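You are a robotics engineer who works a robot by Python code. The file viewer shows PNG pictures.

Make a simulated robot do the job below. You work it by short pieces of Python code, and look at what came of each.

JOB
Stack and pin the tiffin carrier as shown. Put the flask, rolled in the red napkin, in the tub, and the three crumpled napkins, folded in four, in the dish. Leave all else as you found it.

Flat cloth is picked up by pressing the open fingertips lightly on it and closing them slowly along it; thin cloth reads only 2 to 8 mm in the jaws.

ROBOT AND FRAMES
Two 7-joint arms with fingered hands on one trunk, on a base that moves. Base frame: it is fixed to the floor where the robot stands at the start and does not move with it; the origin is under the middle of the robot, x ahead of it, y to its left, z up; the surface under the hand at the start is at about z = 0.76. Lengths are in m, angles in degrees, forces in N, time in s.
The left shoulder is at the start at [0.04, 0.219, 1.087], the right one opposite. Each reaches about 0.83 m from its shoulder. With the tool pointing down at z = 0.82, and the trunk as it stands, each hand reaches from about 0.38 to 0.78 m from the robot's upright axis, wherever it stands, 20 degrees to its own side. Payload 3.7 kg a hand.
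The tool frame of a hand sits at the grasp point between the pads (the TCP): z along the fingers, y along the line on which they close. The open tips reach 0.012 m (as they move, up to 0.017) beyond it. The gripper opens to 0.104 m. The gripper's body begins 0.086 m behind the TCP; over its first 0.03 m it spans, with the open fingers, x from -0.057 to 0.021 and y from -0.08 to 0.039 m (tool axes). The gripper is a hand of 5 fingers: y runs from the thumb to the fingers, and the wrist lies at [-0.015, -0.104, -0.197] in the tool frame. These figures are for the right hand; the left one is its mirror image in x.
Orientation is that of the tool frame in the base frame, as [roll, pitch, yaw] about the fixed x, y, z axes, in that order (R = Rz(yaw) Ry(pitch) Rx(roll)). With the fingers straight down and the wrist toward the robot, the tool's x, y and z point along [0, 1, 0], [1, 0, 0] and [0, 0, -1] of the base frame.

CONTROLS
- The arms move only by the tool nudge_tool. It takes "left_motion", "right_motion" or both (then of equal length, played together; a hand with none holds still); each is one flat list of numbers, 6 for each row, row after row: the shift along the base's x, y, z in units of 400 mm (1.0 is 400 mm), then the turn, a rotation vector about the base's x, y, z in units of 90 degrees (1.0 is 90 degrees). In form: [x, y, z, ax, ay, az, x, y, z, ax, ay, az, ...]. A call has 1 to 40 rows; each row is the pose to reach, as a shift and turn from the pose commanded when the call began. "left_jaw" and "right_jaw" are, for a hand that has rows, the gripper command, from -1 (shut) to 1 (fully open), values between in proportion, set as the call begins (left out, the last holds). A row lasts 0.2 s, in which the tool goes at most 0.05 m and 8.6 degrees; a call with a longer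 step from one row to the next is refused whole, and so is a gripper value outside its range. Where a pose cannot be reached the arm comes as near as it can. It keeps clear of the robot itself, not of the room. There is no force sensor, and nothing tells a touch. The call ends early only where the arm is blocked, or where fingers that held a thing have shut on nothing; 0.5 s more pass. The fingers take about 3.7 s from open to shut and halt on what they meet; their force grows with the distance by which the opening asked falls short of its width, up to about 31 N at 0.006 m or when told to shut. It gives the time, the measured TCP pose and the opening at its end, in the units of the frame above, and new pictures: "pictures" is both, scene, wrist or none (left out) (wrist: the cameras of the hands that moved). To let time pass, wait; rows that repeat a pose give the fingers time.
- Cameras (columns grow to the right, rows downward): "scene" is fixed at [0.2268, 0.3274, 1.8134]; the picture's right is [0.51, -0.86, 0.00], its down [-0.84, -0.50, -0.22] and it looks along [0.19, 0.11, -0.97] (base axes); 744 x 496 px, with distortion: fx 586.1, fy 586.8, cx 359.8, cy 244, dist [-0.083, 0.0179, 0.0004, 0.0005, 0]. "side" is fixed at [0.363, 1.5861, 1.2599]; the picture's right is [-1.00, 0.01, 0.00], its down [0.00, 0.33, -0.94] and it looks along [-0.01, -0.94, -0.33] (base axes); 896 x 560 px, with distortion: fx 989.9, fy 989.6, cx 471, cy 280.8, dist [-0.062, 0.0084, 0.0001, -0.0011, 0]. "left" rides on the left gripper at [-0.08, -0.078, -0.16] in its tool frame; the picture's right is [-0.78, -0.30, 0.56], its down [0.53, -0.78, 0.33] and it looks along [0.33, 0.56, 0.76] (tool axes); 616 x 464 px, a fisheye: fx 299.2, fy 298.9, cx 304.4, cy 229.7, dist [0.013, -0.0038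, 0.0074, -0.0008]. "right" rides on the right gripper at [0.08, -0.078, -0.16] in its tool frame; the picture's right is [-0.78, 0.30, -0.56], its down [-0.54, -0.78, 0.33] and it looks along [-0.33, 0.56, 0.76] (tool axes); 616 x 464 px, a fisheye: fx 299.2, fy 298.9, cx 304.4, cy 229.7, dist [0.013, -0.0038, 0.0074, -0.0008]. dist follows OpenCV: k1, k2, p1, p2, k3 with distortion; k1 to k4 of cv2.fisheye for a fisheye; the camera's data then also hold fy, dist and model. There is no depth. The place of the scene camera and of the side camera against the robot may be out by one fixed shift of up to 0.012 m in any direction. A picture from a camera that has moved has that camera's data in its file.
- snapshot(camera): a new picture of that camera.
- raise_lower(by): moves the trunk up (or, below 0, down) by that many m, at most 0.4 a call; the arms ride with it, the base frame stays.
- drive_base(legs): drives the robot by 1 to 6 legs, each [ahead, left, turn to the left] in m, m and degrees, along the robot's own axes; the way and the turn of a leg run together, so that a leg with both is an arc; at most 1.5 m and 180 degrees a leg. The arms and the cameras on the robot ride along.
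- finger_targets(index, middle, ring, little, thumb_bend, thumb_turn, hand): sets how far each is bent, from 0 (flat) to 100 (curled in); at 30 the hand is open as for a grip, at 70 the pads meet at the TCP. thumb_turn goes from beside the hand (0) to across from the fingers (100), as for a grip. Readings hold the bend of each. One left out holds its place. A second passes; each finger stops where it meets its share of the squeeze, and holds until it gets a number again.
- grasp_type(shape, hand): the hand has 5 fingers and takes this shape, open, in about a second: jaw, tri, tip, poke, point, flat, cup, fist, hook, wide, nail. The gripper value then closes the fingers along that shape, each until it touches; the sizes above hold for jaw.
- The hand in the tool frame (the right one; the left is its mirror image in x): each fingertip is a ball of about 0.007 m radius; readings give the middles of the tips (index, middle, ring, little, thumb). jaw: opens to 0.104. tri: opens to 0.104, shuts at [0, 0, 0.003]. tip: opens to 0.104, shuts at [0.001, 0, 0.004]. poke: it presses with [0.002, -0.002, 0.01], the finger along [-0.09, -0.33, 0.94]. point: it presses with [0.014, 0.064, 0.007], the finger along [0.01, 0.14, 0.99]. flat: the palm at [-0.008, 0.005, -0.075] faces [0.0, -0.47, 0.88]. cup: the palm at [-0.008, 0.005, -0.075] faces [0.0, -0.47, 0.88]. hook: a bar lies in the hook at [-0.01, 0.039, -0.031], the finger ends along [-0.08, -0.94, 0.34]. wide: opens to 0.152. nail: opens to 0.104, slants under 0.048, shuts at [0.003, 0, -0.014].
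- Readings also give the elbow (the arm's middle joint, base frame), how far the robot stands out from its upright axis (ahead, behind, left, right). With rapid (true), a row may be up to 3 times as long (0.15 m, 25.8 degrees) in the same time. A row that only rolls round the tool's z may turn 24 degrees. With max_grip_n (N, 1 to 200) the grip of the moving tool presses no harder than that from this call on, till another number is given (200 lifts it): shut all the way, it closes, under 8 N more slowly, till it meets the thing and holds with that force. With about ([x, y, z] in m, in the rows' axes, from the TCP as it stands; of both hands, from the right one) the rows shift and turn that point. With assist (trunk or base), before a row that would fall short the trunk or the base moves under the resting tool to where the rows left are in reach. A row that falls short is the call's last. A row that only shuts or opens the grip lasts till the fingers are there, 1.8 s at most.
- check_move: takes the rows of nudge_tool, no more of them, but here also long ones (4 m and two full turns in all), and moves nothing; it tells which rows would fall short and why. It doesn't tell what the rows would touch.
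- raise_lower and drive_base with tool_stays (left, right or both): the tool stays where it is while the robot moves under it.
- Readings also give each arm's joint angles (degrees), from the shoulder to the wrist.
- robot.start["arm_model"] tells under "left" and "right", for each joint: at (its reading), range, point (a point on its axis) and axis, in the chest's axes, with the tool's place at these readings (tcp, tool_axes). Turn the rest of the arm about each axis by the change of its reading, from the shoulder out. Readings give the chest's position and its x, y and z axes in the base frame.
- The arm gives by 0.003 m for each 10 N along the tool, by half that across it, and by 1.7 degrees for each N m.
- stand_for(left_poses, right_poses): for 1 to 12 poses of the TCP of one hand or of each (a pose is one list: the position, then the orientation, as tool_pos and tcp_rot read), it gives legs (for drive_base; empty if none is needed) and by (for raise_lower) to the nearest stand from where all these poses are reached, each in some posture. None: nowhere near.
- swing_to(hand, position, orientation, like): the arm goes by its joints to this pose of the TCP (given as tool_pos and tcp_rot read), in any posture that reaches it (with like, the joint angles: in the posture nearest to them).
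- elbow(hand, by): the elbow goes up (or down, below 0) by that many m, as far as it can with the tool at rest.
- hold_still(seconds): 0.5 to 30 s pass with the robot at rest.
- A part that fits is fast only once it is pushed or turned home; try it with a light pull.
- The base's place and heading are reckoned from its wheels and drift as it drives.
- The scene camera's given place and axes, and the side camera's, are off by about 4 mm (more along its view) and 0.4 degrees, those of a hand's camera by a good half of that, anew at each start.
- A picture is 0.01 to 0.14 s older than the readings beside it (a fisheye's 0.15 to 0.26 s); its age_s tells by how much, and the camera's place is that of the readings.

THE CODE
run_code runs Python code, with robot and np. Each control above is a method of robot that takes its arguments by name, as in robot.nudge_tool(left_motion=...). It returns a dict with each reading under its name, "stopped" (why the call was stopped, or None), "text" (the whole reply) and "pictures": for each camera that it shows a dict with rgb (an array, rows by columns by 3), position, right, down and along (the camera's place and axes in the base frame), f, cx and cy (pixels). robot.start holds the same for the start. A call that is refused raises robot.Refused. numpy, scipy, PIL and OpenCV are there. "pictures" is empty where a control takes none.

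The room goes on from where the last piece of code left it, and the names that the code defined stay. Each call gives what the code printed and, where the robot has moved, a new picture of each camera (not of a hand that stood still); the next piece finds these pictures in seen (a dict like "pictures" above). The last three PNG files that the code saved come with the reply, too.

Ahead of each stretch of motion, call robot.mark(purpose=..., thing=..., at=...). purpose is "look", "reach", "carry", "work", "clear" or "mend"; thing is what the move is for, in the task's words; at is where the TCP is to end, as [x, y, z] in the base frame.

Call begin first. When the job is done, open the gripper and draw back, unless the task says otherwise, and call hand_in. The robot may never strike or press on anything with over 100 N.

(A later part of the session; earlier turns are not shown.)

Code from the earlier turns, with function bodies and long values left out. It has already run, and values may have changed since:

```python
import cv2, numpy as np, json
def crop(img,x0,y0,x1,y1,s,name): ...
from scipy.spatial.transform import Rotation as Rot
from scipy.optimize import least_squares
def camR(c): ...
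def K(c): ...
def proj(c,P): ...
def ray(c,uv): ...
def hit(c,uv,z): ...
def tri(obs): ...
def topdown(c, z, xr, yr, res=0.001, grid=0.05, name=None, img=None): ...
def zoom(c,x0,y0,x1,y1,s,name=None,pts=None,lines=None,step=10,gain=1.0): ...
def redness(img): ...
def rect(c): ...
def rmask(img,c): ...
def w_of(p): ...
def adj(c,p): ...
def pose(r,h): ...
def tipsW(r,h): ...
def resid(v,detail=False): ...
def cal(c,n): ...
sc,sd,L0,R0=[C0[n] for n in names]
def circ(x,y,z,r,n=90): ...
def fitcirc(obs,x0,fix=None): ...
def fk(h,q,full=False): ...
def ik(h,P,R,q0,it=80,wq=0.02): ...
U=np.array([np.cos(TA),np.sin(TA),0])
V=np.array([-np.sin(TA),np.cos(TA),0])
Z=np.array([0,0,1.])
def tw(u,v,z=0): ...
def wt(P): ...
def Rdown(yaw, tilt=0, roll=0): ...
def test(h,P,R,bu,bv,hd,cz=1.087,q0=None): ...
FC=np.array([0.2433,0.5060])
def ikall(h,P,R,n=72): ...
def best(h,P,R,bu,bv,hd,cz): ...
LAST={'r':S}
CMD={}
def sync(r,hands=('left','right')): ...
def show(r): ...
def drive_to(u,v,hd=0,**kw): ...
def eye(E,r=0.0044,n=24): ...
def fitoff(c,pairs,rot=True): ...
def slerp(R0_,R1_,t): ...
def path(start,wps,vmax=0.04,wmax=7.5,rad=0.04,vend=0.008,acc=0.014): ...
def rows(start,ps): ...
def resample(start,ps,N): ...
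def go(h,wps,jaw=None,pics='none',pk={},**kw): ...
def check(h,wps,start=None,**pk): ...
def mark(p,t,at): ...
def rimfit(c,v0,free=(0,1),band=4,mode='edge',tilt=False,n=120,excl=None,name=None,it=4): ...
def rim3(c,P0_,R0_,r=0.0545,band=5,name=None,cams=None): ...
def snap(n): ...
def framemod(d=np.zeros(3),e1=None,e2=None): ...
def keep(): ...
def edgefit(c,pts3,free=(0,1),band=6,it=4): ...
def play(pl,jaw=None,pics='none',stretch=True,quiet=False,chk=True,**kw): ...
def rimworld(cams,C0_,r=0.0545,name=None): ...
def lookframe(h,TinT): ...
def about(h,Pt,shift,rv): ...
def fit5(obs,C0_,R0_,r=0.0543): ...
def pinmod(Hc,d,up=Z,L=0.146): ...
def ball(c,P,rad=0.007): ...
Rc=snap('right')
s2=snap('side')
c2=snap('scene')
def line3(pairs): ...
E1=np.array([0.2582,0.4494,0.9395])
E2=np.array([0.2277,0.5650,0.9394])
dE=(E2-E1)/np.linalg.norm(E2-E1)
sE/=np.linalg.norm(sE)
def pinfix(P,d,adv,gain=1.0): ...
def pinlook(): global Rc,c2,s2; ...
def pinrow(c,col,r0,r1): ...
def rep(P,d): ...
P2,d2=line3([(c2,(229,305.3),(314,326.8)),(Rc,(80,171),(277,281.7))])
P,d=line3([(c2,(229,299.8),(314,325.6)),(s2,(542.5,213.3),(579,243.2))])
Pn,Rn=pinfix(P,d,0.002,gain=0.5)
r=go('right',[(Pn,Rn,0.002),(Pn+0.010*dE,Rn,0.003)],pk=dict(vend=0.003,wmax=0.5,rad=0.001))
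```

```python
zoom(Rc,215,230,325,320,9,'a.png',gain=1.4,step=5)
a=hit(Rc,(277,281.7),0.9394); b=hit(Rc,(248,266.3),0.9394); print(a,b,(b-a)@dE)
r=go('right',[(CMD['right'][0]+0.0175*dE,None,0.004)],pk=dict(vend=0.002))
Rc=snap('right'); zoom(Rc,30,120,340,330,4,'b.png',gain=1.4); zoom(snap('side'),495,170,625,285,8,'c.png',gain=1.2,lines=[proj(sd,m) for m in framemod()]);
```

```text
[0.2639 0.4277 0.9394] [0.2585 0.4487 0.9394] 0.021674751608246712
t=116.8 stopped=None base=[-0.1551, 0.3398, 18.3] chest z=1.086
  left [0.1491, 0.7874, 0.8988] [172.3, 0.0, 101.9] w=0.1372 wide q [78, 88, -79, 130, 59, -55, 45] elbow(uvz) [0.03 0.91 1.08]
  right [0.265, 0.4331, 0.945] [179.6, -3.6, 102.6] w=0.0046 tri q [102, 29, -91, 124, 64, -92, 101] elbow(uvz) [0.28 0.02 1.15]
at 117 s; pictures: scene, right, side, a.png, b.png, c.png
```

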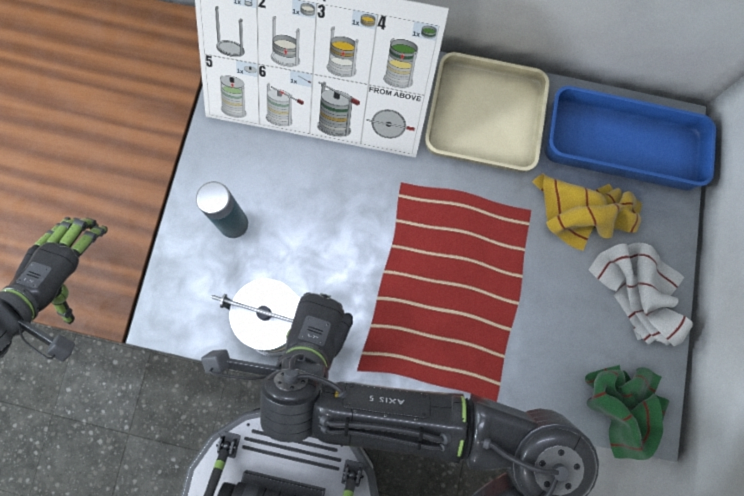

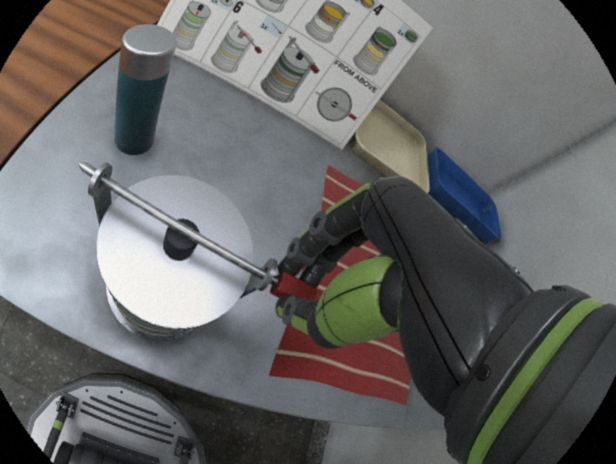

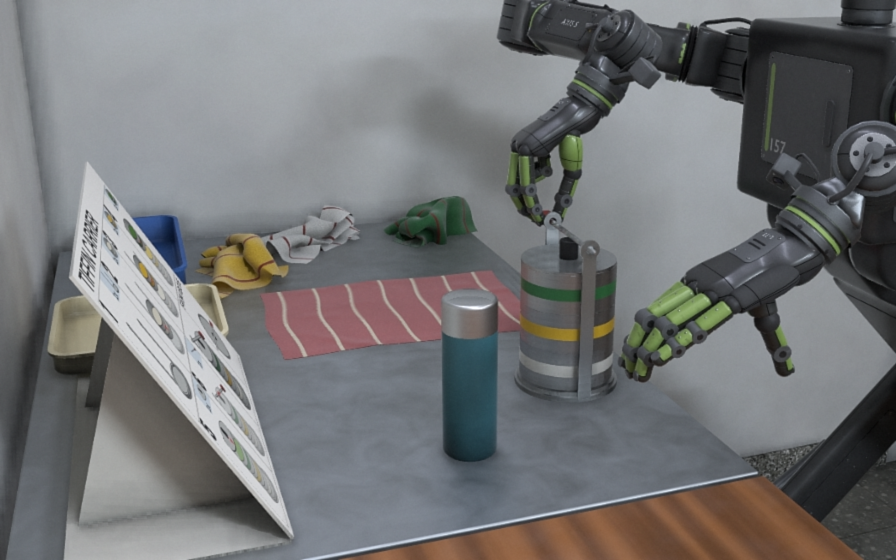

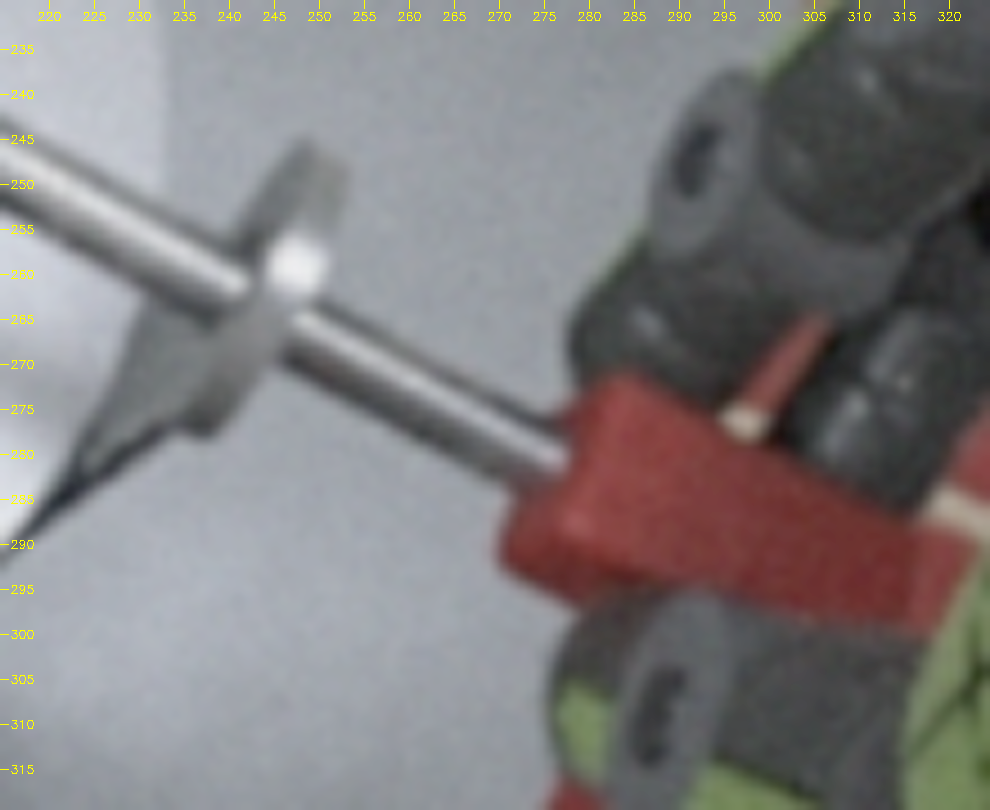

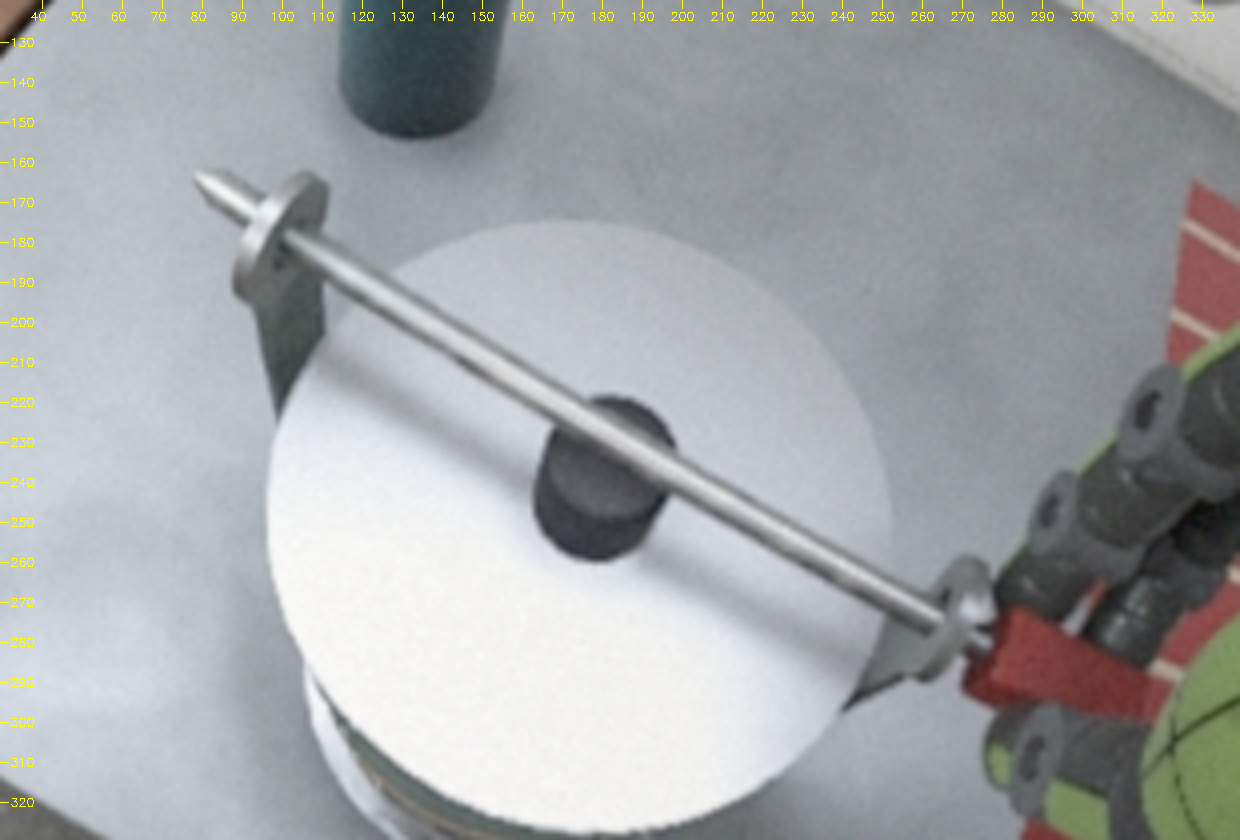

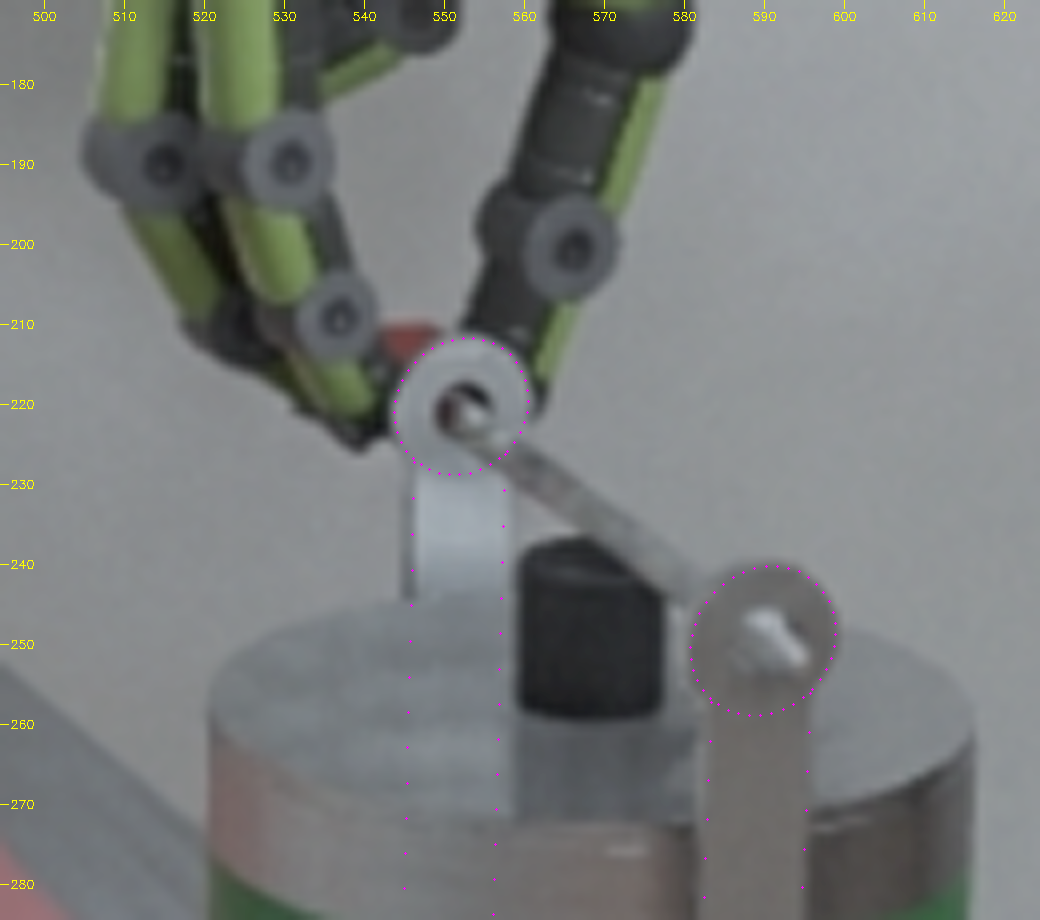

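```python
r=go('right',[(CMD['right'][0]+0.0052*dE,None,0.002)],pk=dict(vend=0.0015))
Rc=snap('right'); zoom(Rc,235,240,325,320,10,'a.png',gain=1.5,step=5); zoom(snap('scene'),200,270,330,370,8,'c.png',lines=[proj(sc,m) for m in framemod()]);
```

```text
t=117.7 stopped=None base=[-0.1551, 0.3398, 18.3] chest z=1.086
  left [0.1494, 0.7869, 0.8993] [172.3, -0.1, 101.9] w=0.1372 wide q [78, 88, -79, 130, 59, -55, 45] elbow(uvz) [0.03 0.91 1.08]
  right [0.264, 0.4373, 0.9454] [179.6, -3.6, 102.6] w=0.0046 tri q [102, 28, -91, 123, 64, -92, 101] elbow(uvz) [0.28 0.02 1.15]
at 118 s; pictures: scene, right, side, a.png, c.png
```

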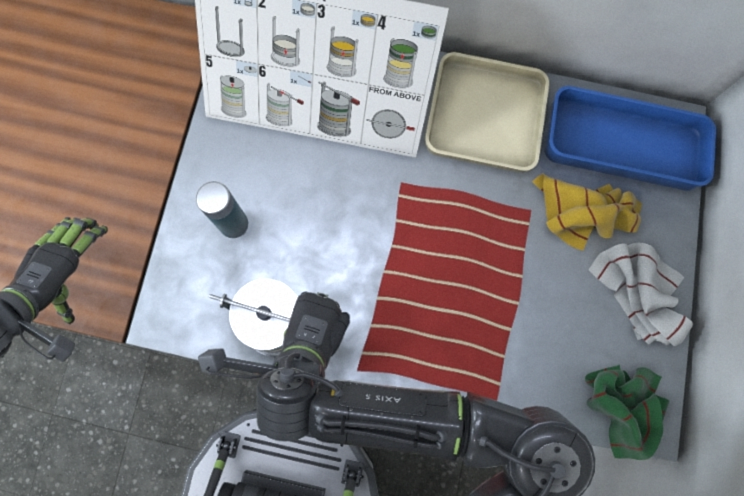

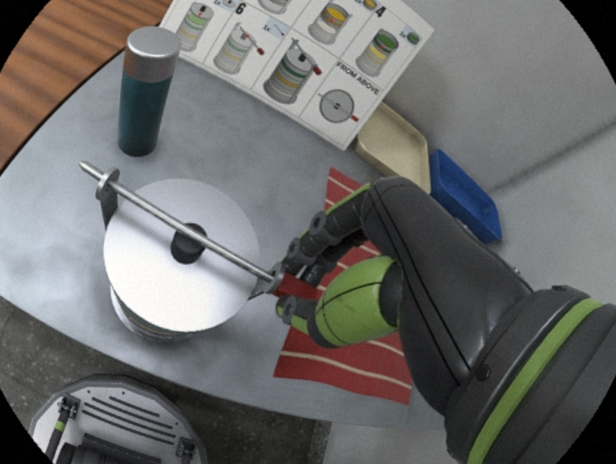

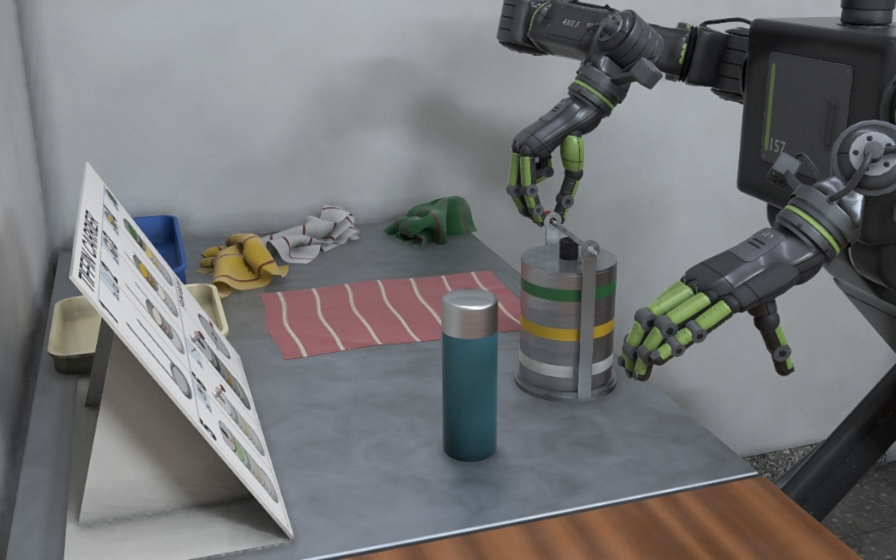

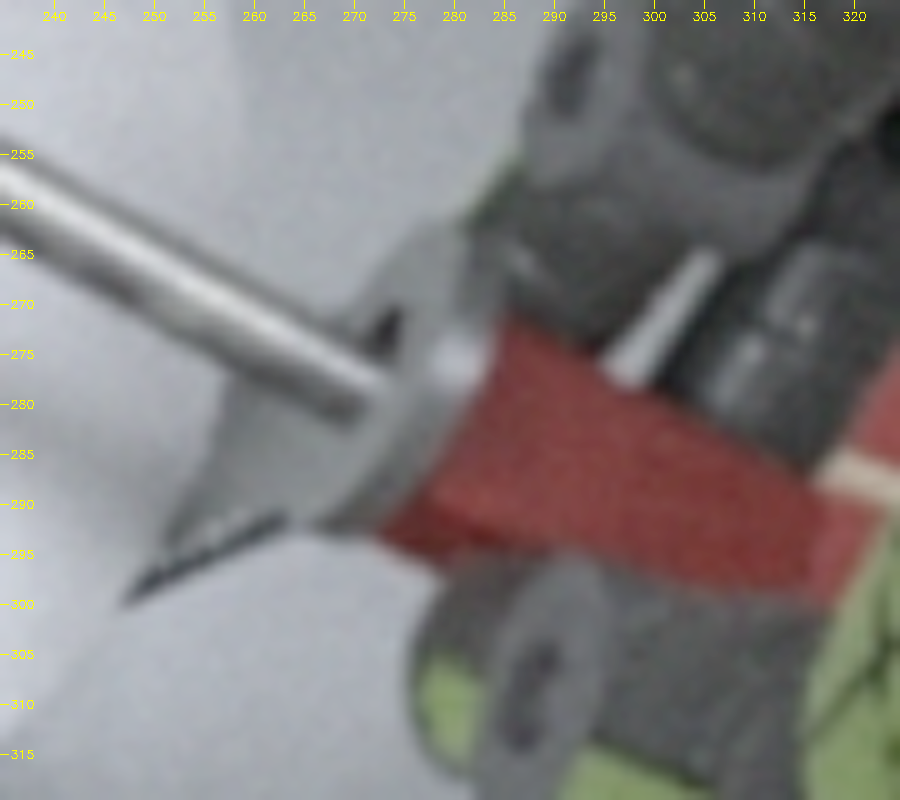

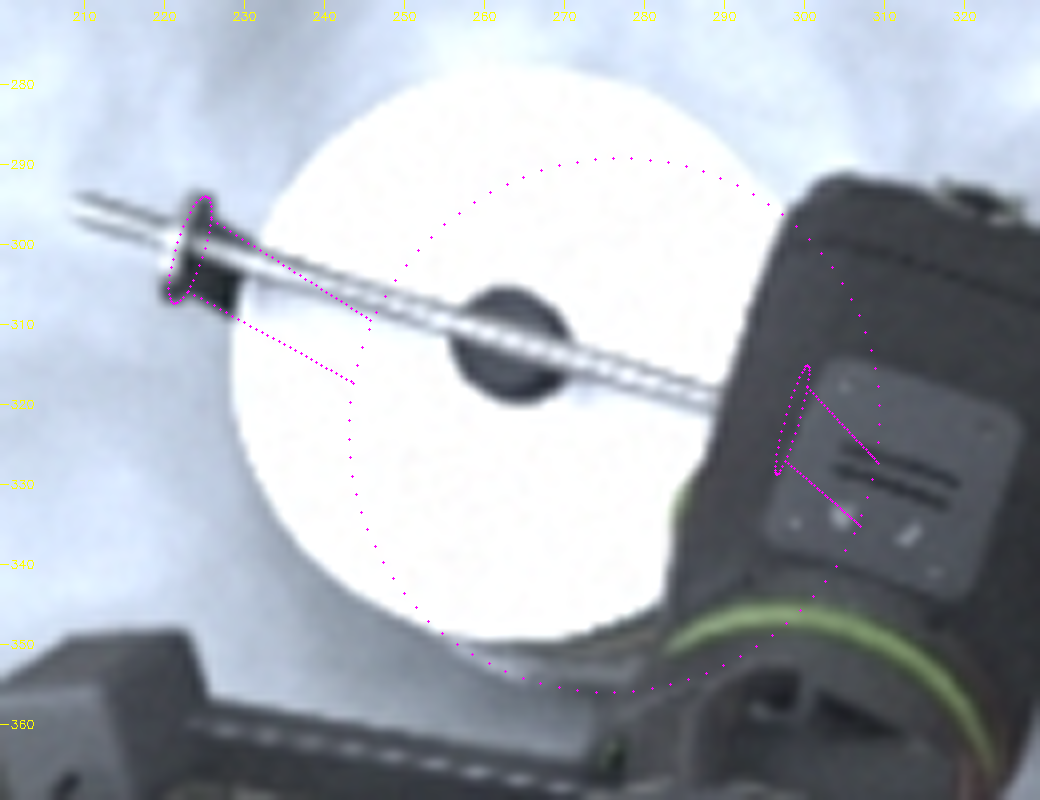

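```python
mark('clear','pin',tw(0.42,0.0,0.93))
P=CMD['right'][0]
play({'right':[CMD['right']]*4},jaw={'right':-0.3},quiet=True)
r=go('right',[(P+[0,0,0.03]-0.004*dE,None,0.012),(tw(0.40,0.22,0.99),Rdown(25)),(tw(0.43,0.0,0.93),Rdown(18.4+20))],pk=dict(rad=0.03))
c2=snap('scene'); s2=snap('side'); Rc=snap('right')
print('wall foot',wt(hit(sc,[(543.5,442),(538,490)],0.0)))
print('wall corner',wt(tri([(sc,(725,92)),(R0,(400,65))])[0]))
print('table right edge',wt(hit(sc,[(701,190),(677,458)],0.759)),'near',wt(hit(sc,[(126,343),(677,459)],0.759)))
zoom(s2,495,170,625,285,8,'c.png',gain=1.2); zoom(c2,200,270,340,370,7,'b.png'); zoom(c2,410,40,730,200,4,'a.png',gain=1.2);
```

```text
t=123.2 stopped=None base=[-0.1551, 0.3398, 18.3] chest z=1.086
  left [0.149, 0.7864, 0.8997] [172.3, -0.1, 101.9] w=0.1372 wide q [78, 88, -79, 130, 59, -54, 45] elbow(uvz) [0.03 0.91 1.08]
  right [0.4077, 0.1342, 0.9312] [179.7, -0.4, 128.2] w=0.0369 tri q [92, 82, -84, 107, 89, -60, 6] elbow(uvz) [ 0.06 -0.16  1.09]
wall foot [[ 0.2538 -0.3407  0.    ]
 [ 0.1144 -0.3454  0.    ]]
wall corner [ 0.8342 -0.2324  1.0453]
table right edge [[ 0.8071 -0.343   0.759 ]
 [ 0.2993 -0.3401  0.759 ]] near [[ 0.2972  0.6661  0.759 ]
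 [ 0.2976 -0.3403  0.759 ]]
at 123 s; pictures: scene, right, side, c.png, b.png, a.png
```

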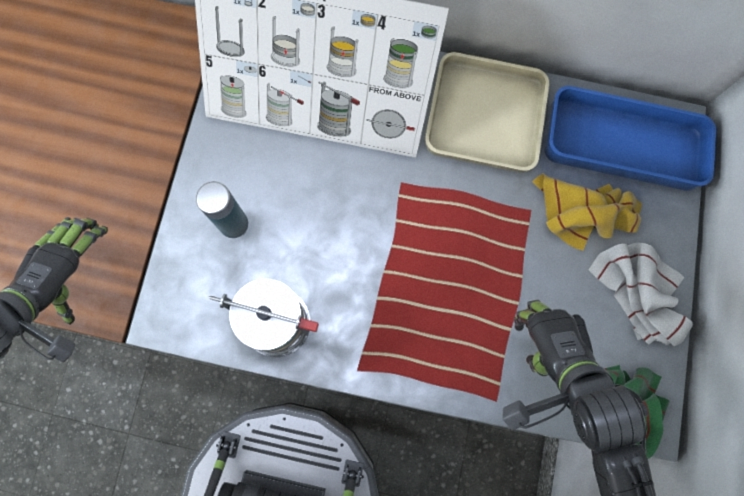

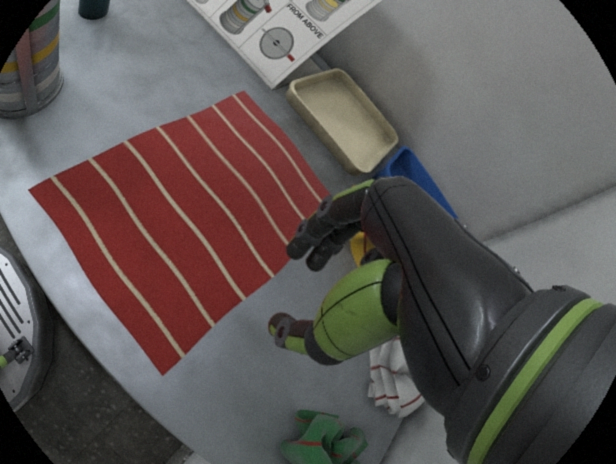

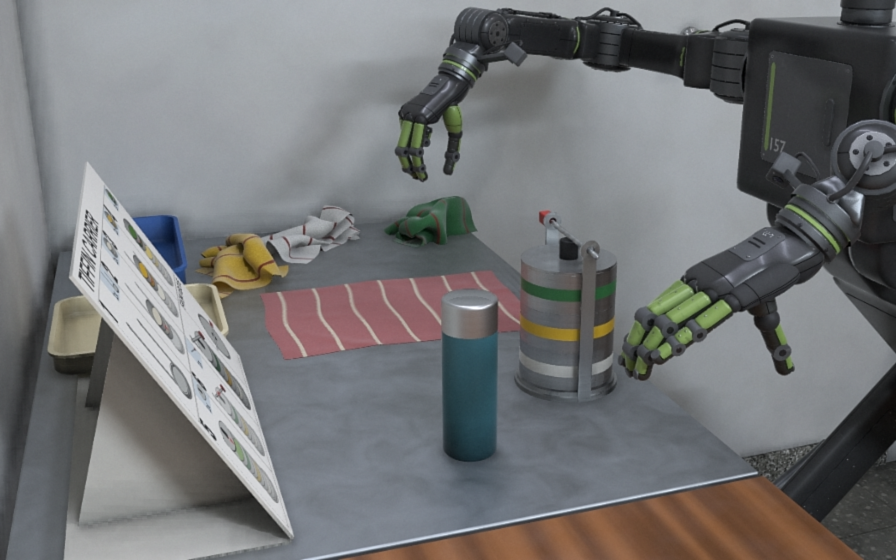

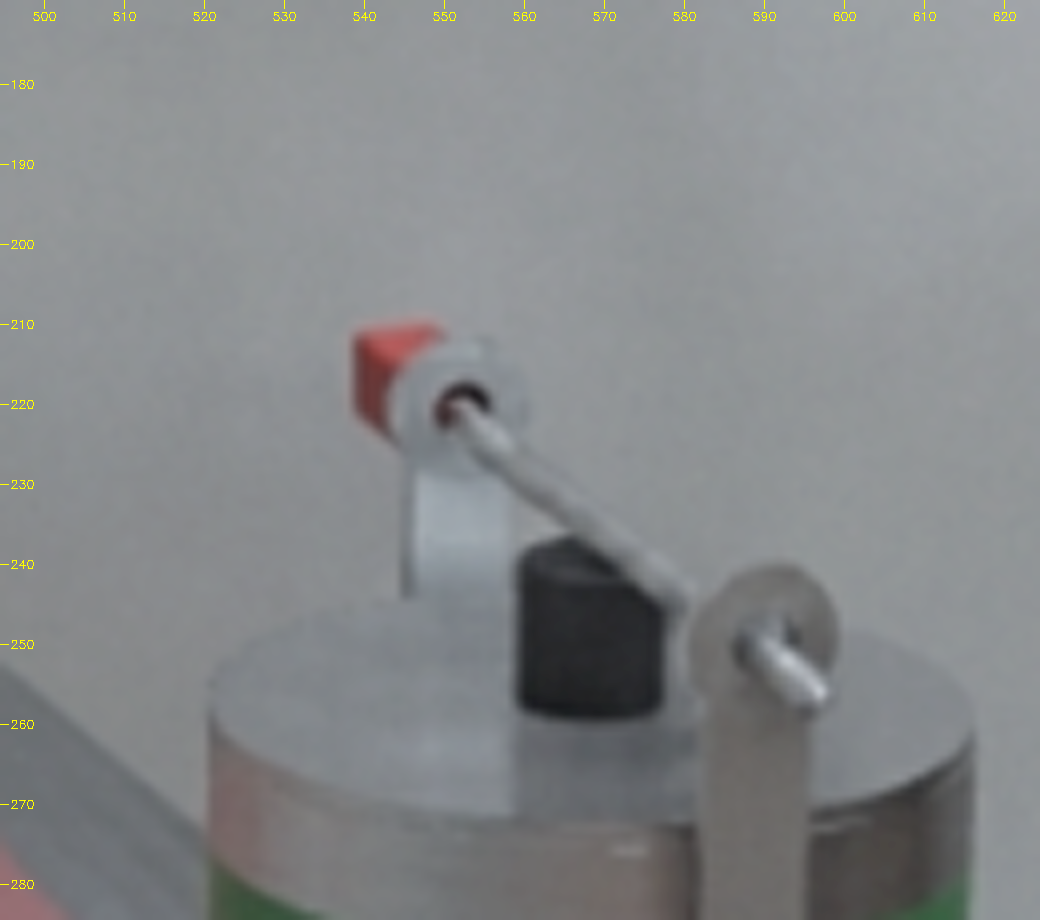

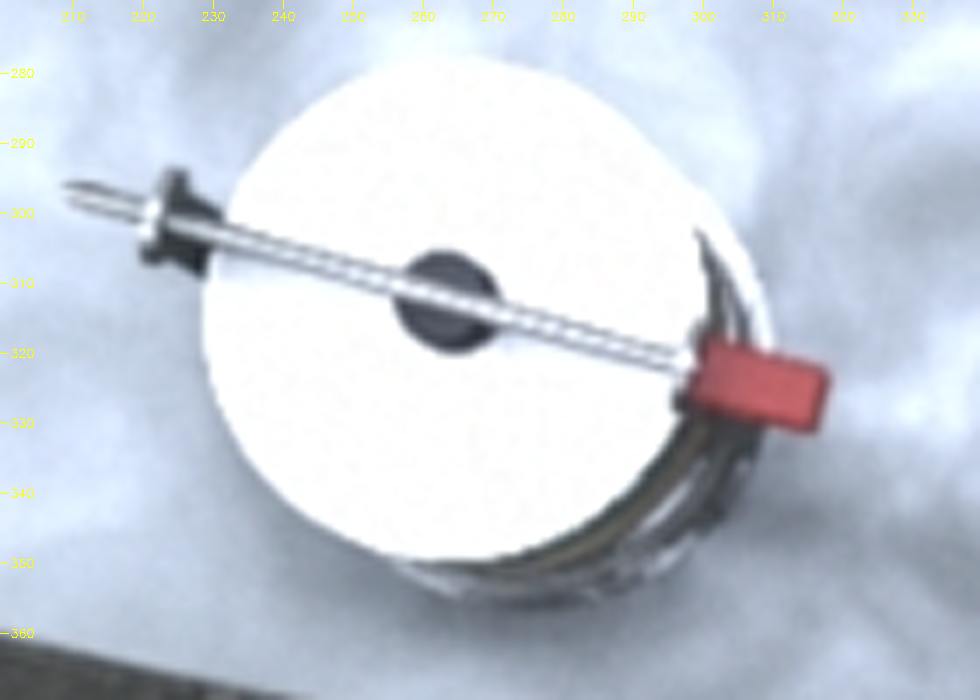

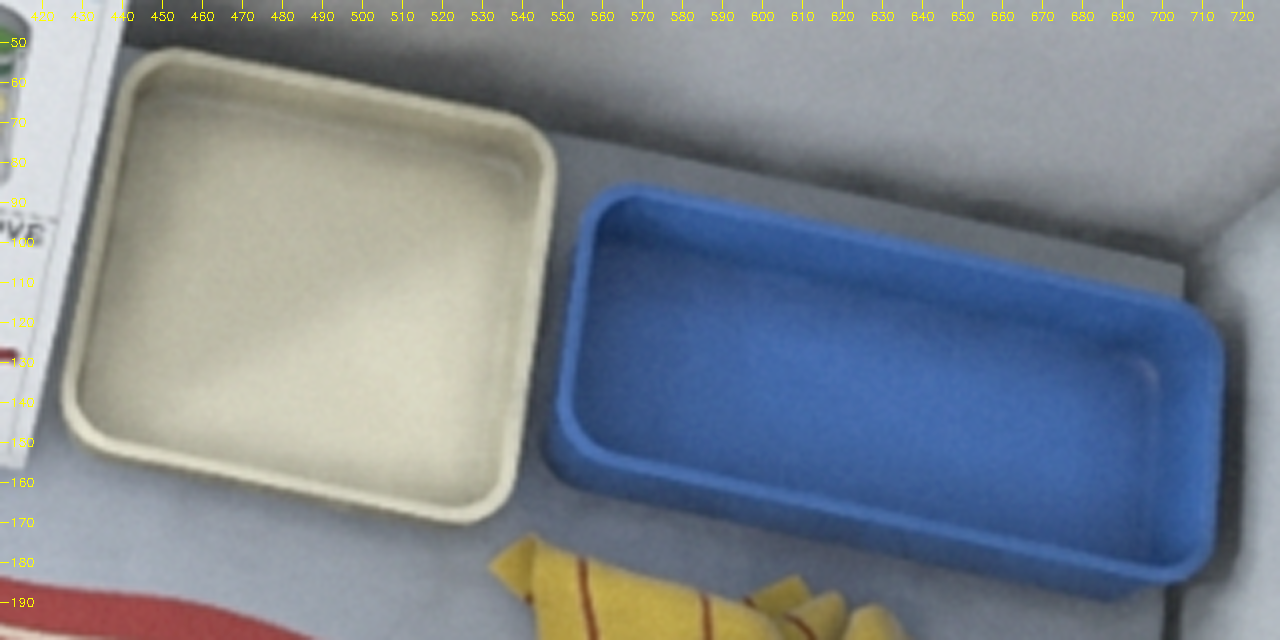

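```python
def rrect(uc,vc,z,a,b,r,n=25):
    pts=[]
    for k,(su,sv) in enumerate([(1,1),(-1,1),(-1,-1),(1,-1)]):
        t=np.linspace(k*np.pi/2,(k+1)*np.pi/2,8); pts+=list(np.c_[uc+su*(a-r)+r*np.cos(t),vc+sv*(b-r)+r*np.sin(t)])
    pts=np.array(pts+[pts[0]]); s=np.r_[0,np.cumsum(np.linalg.norm(np.diff(pts,axis=0),axis=1))]; ss=np.linspace(0,s[-1],n*8)
    return np.interp(ss,s,pts[:,0])[:,None]*U+np.interp(ss,s,pts[:,1])[:,None]*V+z*Z
def fitrr(obs,x0):
    def f(v):
        Cc=rrect(*v,0.025,n=300); o=[]
        for c,pts in obs:
            q=proj(c,Cc); t=np.gradient(q,axis=0); nr=np.c_[t[:,1],-t[:,0]]; nr/=np.linalg.norm(nr,axis=1,keepdims=True)
            for p in pts:
                i=np.argmin(((q-p)**2).sum(1)); o.append((np.array(p)-q[i])@nr[i])
        return np.array(o)
    s=least_squares(f,np.array(x0,float),x_scale=0.001,diff_step=1e-4); print(s.x,np.round(s.fun,1)); return s.x
DISH=fitrr([(sc,[(495,58.7),(433,95),(543.8,120),(480,162.7)]),(sd,[(205,283.7),(222,305),(75,297),(85,354),(52,325)])],(0.86,0.11,0.80,0.105,0.11))
TUB=fitrr([(sc,[(635,99),(551.5,122),(714.5,150),(625,169.5)]),(sd,[(155,214),(182,245)])],(0.87,-0.17,0.82,0.075,0.16))
m=[rrect(*DISH,0.025),rrect(*TUB,0.025)]
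zoom(R0,30,10,360,200,3.5,'a.png',lines=[proj(R0,x) for x in m],gain=1.3); zoom(sd,30,190,260,390,4,'b.png',lines=[proj(sd,x) for x in m],gain=1.3);
```

```text
[0.8676 0.0992 0.788  0.1094 0.1089] [-1.8 -0.2 -0.3 -0.4  0.5  0.2  0.2  0.3  1. ]
[ 0.8679 -0.1786  0.8098  0.0738  0.1586] [ 0.  -0.   0.1 -0.7 -0.4  0.5]
at 123 s; pictures: a.png, b.png
```

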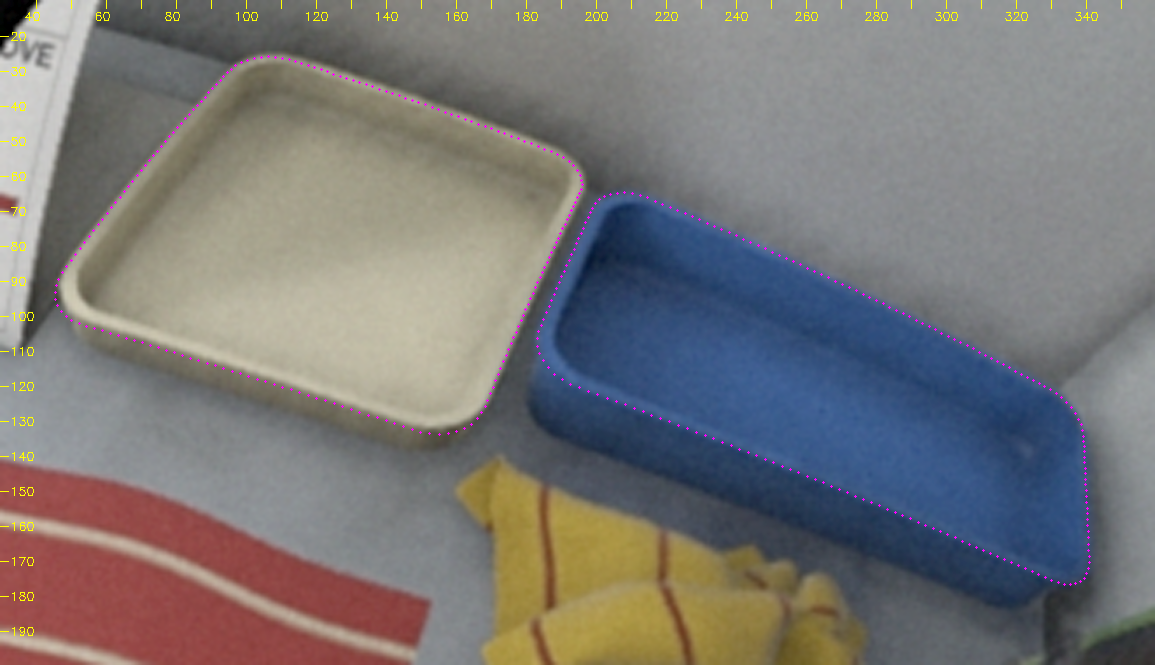

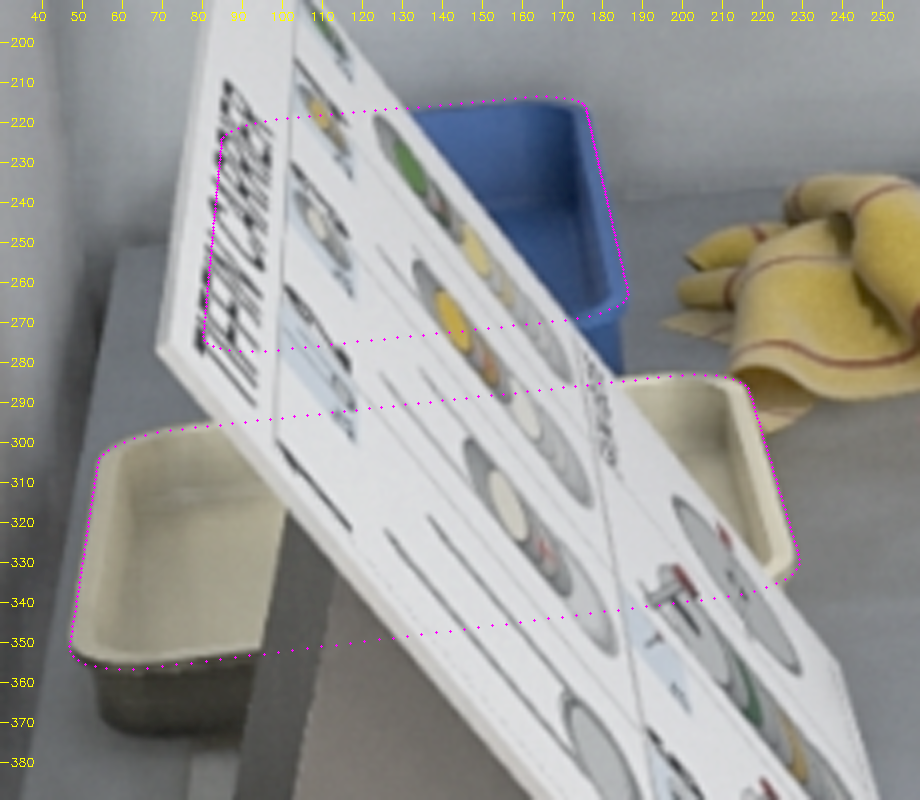

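```python
def chest(r=None,st=None):
    if st is not None: return tw(st[0],st[1],st[3])+0.004*V,Rot.from_euler('z',18.4+st[2],degrees=True).as_matrix()
    r=r or LAST['r']; return np.array(r['chest position'],float),np.array(r['chest axes'],float).T
def simarm(h,ps,q0=None,st=None,start=None):
    b,Rb=chest(st=st); q=np.array(LAST['r'][h+'_joint angles'] if q0 is None else q0,float); out=[]
    for P,R in ps:
        q,e,pts=ik(h,Rb.T@(P-b),Rb.T@R,q,it=12); out.append((q.copy(),e,pts[[1,3,5]]@Rb.T+b,P,R))
    return out
def spheres(h,pts,P,R):
    m=1 if h=='right' else -1; S_=[]
    for t in np.linspace(0.3,1,6): S_.append((pts[0]+(pts[1]-pts[0])*t,0.055,'upper'))
    S_.append((pts[1],0.068,'elbow'))
    for t in np.linspace(0.1,0.95,10): S_.append((pts[1]+(pts[2]-pts[1])*t,0.047,'fore'))
    S_.append((pts[2],0.05,'wrist'))
    for x,y,z,rr,nm in [(-0.015,-0.066,-0.147,0.04,'flange'),(-0.017,-0.02,-0.105,0.038,'palm'),(-0.04,0.02,-0.068,0.02,'knuckle'),(0.004,0.02,-0.068,0.02,'knuckle'),(0.08,-0.083,-0.17,0.022,'cam'),(0.04,-0.075,-0.16,0.015,'cam')]:
        S_.append((P+R@np.array([m*x,y,z]),rr,nm))
    return S_
def dseg(p,a,b): t=np.clip((p-a)@(b-a)/((b-a)@(b-a)),0,1); return np.linalg.norm(p-a-t*(b-a))
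def dtiffin(p):
    dr=np.linalg.norm(p[:2]-FC)-0.061; dz=p[2]-0.912; d=np.hypot(max(dr,0),max(dz,0))
    return min(d,dseg(p,E1-0.025*dE,E2+0.02*dE)-0.011)
def dcard(p):
    u,v,z=wt(p); a=np.array([0.754,0.766]); b=np.array([0.902,1.024]); d=dseg(np.array([u,z]),a,b); return np.hypot(d,max(0,0.215-v,v-0.645))
def clearance(h,ps,q0=None,st=None,verbose=True):
    sim=simarm(h,ps,q0,st); res={}
    for i,(q,e,pts,P,R) in enumerate(sim):
        for p,rr,nm in spheres(h,pts,P,R):
            w=wt(p)
            for ob,d in (('tiffin',dtiffin(p)),('wall',w[1]+0.352),('card',dcard(p)),('table',np.hypot(max(w[2]-0.759,0),max(0.2975-w[0],0)))):
                if ob not in res or d-rr<res[ob][0]: res[ob]=(round(float(d-rr),3),nm,i)
    if verbose: print(h,'clear',res,'ikerr %.3f'%max(s[1] for s in sim),'end q',np.round(sim[-1][0]).astype(int).tolist(),'elbow',np.round(wt(sim[-1][2][1]),2))
    return res,sim
st0=(np.array([0.264,0.4373,0.9454]),Rot.from_euler('xyz',[179.6,-3.6,102.6],degrees=True).as_matrix())
ps=path(st0,[(st0[0]+[0,0,0.03],None,0.012),(tw(0.40,0.22,0.99),Rdown(25)),(tw(0.43,0.0,0.93),Rdown(18.4+20))],rad=0.03)
clearance('right',ps,q0=[102,28,-91,123,64,-92,101]);
def Rside(phi):
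    a=np.sin(np.radians(phi))*U-np.cos(np.radians(phi))*V; return np.stack([-Z,np.cross(Z,a),a],1)
FL=np.array([0.3584,0.6752,0.85])
for phi in (15,25,37):
    Rs=Rside(phi); Pf=FL+0.006*Rs[:,2]
    wps=[(Pf-0.09*Rs[:,2]+[0,0,0.01],Rs),(Pf,Rs),(Pf+[0,0,0.06],Rs),(tw(0.55,0.45,1.03),Rdown(18.4))]
    ps=path(CMD['left'],wps); print(phi,len(ps)); clearance('left',ps); check('left',wps)
```

```text
right clear {'tiffin': (0.058, 'knuckle', 0), 'wall': (0.124, 'elbow', 12), 'card': (0.4, 'knuckle', 8), 'table': (0.219, 'knuckle', 12)} ikerr 0.000 end q [96, 81, -89, 107, 89, -60, 7] elbow [ 0.07 -0.16  1.09]
15 30
left clear {'tiffin': (0.112, 'flange', 20), 'wall': (0.7, 'cam', 29), 'card': (0.187, 'knuckle', 14), 'table': (0.03, 'wrist', 14)} ikerr 0.044 end q [138, 11, -141, 83, 113, -45, 58] elbow [0.22 0.63 1.31]
left 30 rows: every row is in reach
left fingertips at the last pose, as now bent (base frame): [[0.453, 0.618, 1.037], [0.448, 0.635, 1.036], [0.443, 0.651, 1.039], [0.434, 0.665, 1.06], [0.308, 0.577, 1.038]]
25 30
left clear {'tiffin': (0.093, 'flange', 19), 'wall': (0.7, 'cam', 29), 'card': (0.2, 'knuckle', 14), 'table': (0.03, 'wrist', 14)} ikerr 0.053 end q [137, 12, -138, 83, 110, -47, 59] elbow [0.23 0.64 1.31]
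left 30 rows: every row is in reach
left fingertips at the last pose, as now bent (base frame): [[0.453, 0.618, 1.037], [0.448, 0.635, 1.036], [0.443, 0.651, 1.039], [0.434, 0.665, 1.06], [0.308, 0.577, 1.038]]
37 31
left clear {'tiffin': (0.067, 'flange', 19), 'wall': (0.7, 'cam', 30), 'card': (0.212, 'knuckle', 15), 'table': (0.03, 'wrist', 14)} ikerr 0.000 end q [110, 25, -93, 83, 75, -78, 61] elbow [0.28 0.7  1.19]
left 31 rows: every row is in reach
left fingertips at the last pose, as now bent (base frame): [[0.453, 0.618, 1.037], [0.448, 0.635, 1.036], [0.443, 0.651, 1.039], [0.434, 0.665, 1.06], [0.308, 0.577, 1.038]]
at 123 s; pictures: scene, side
```

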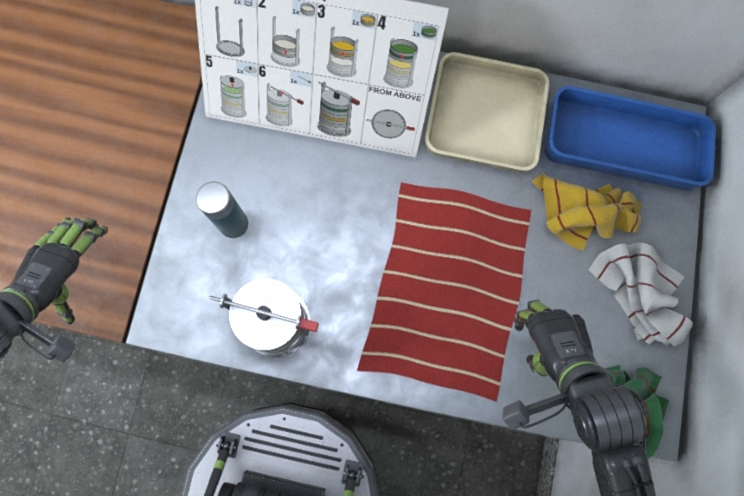

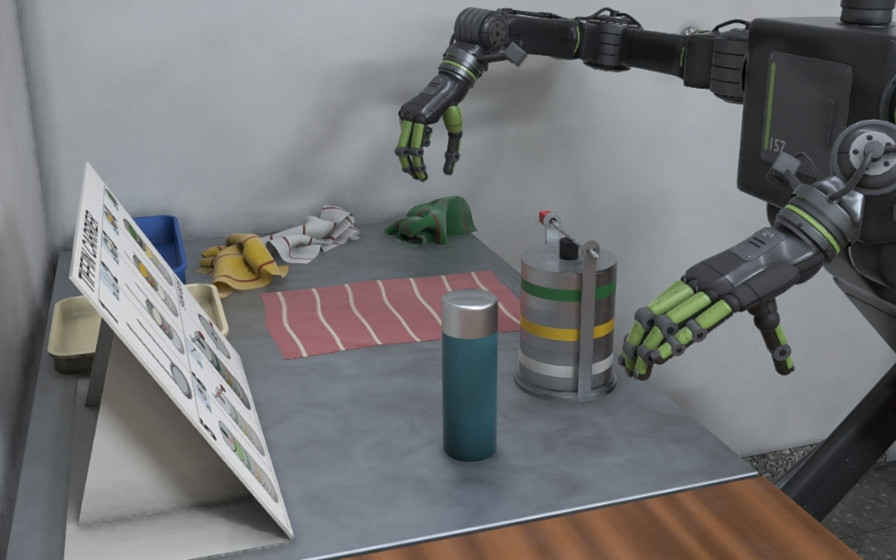

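```python
def tipsmodel(h,w):
    m=1 if h=='right' else -1; y=w/2+0.007
    return np.array([[m*0.006,y,0.003],[m*-0.011,y,0.004],[m*-0.028,y,0],[m*-0.043,y,-0.018],[0,-y,0.002],[m*0.004,y+0.005,-0.03],[m*-0.04,y,-0.04]])
for phi in (37,45):
    Rs=Rside(phi); Pf=FL+0.006*Rs[:,2]
    wps=[(Pf-0.11*Rs[:,2]+[0,0,0.012],Rs),(Pf-0.05*Rs[:,2],Rs),(Pf,Rs),(Pf+[0,0,0.06],Rs),(tw(0.56,0.45,1.03),Rdown(18.4))]
    ps=path(CMD['left'],wps); res,sim=clearance('left',ps)
    for q,e,pts,P,R in sim[::2]:
        T_=P+tipsmodel('left',0.10)@R.T
        print(np.round(q).astype(int),'%.3f'%e,np.round(wt(pts[1]),2),'tips-flask %.3f'%(np.linalg.norm(T_[:,:2]-FL[:2],axis=1).min()-0.034))
```

```text
left clear {'tiffin': (0.068, 'flange', 20), 'wall': (0.7, 'cam', 31), 'card': (0.211, 'knuckle', 16), 'table': (0.026, 'wrist', 15)} ikerr 0.000 end q [110, 24, -94, 80, 76, -77, 59] elbow [0.28 0.7  1.19]
[ 76  90 -80 128  59 -47  49] 0.000 [0.02 0.91 1.09] tips-flask 0.151
[ 73  90 -83 125  57 -33  61] 0.000 [0.02 0.91 1.09] tips-flask 0.137
[ 70  89 -86 122  45 -20  82] 0.000 [0.02 0.91 1.08] tips-flask 0.124
[ 61  87 -84 120   2 -13 133] 0.000 [0.04 0.9  1.07] tips-flask 0.113
[ 20  79 -46 116 -33 -14 171] 0.000 [0.04 0.9  1.02] tips-flask 0.102
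[  2  63 -24 112 -35 -11 171] 0.000 [0.02 0.87 0.94] tips-flask 0.092
[ -2  44 -15 108 -39  -7 171] 0.000 [0.01 0.81 0.86] tips-flask 0.080
[  7  40 -23 103 -40 -11 169] 0.000 [0.05 0.79 0.84] tips-flask 0.043
[ 19  36 -34  99 -36 -18 166] 0.000 [0.1  0.77 0.84] tips-flask 0.023
[ 27  42 -41 105 -26 -25 163] 0.000 [0.12 0.79 0.88] tips-flask 0.022
[ 46  52 -59 109  -4 -31 149] 0.000 [0.16 0.83 0.95] tips-flask 0.020
[ 67  55 -74 110  19 -36 130] 0.000 [0.19 0.84 1.01] tips-flask 0.018
[ 83  52 -84 108  39 -43 110] 0.000 [0.21 0.83 1.06] tips-flask 0.017
[ 94  46 -89 103  55 -52  93] 0.000 [0.23 0.8  1.11] tips-flask 0.015
[102  38 -91  95  66 -63  78] 0.000 [0.26 0.77 1.14] tips-flask 0.019
[108  29 -93  86  73 -72  65] 0.000 [0.28 0.72 1.17] tips-flask 0.032
left clear {'tiffin': (0.049, 'flange', 19), 'wall': (0.7, 'cam', 31), 'card': (0.219, 'knuckle', 16), 'table': (0.026, 'wrist', 15)} ikerr 0.000 end q [100, 23, -79, 80, 66, -86, 56] elbow [0.29 0.7  1.14]
[ 76  90 -80 129  58 -47  51] 0.000 [0.02 0.91 1.09] tips-flask 0.151
[ 73  91 -84 127  50 -34  67] 0.000 [0.02 0.91 1.09] tips-flask 0.138
[ 70  90 -87 126  29 -24  97] 0.000 [0.02 0.91 1.08] tips-flask 0.126
[ 64  87 -89 124 -10 -21 144] 0.000 [0.03 0.9  1.07] tips-flask 0.115
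[ 26  80 -55 122 -33 -26 171] 0.000 [0.04 0.9  1.03] tips-flask 0.105
[  1  63 -28 118 -37 -25 171] 0.000 [0.02 0.87 0.93] tips-flask 0.094
[ -4  43 -18 114 -43 -21 171] 0.000 [0.   0.8  0.85] tips-flask 0.082
[  5  37 -25 108 -44 -23 168] 0.000 [0.04 0.77 0.83] tips-flask 0.044
[ 17  31 -33 102 -39 -27 163] 0.000 [0.1  0.75 0.83] tips-flask 0.023
[ 23  36 -37 108 -28 -35 157] 0.000 [0.12 0.77 0.85] tips-flask 0.021
[ 38  46 -49 112  -7 -41 142] 0.000 [0.15 0.81 0.91] tips-flask 0.019
[ 54  50 -60 112  14 -47 124] 0.000 [0.18 0.82 0.97] tips-flask 0.015
[ 69  49 -67 110  33 -54 106] 0.000 [0.21 0.81 1.02] tips-flask 0.015
[ 81  44 -71 105  47 -63  90] 0.000 [0.24 0.79 1.05] tips-flask 0.013
[ 90  36 -74  97  57 -73  76] 0.000 [0.27 0.76 1.09] tips-flask 0.017
[ 97  28 -77  86  63 -82  62] 0.000 [0.29 0.72 1.13] tips-flask 0.031
at 123 s; pictures: none, as the robot has not moved
```

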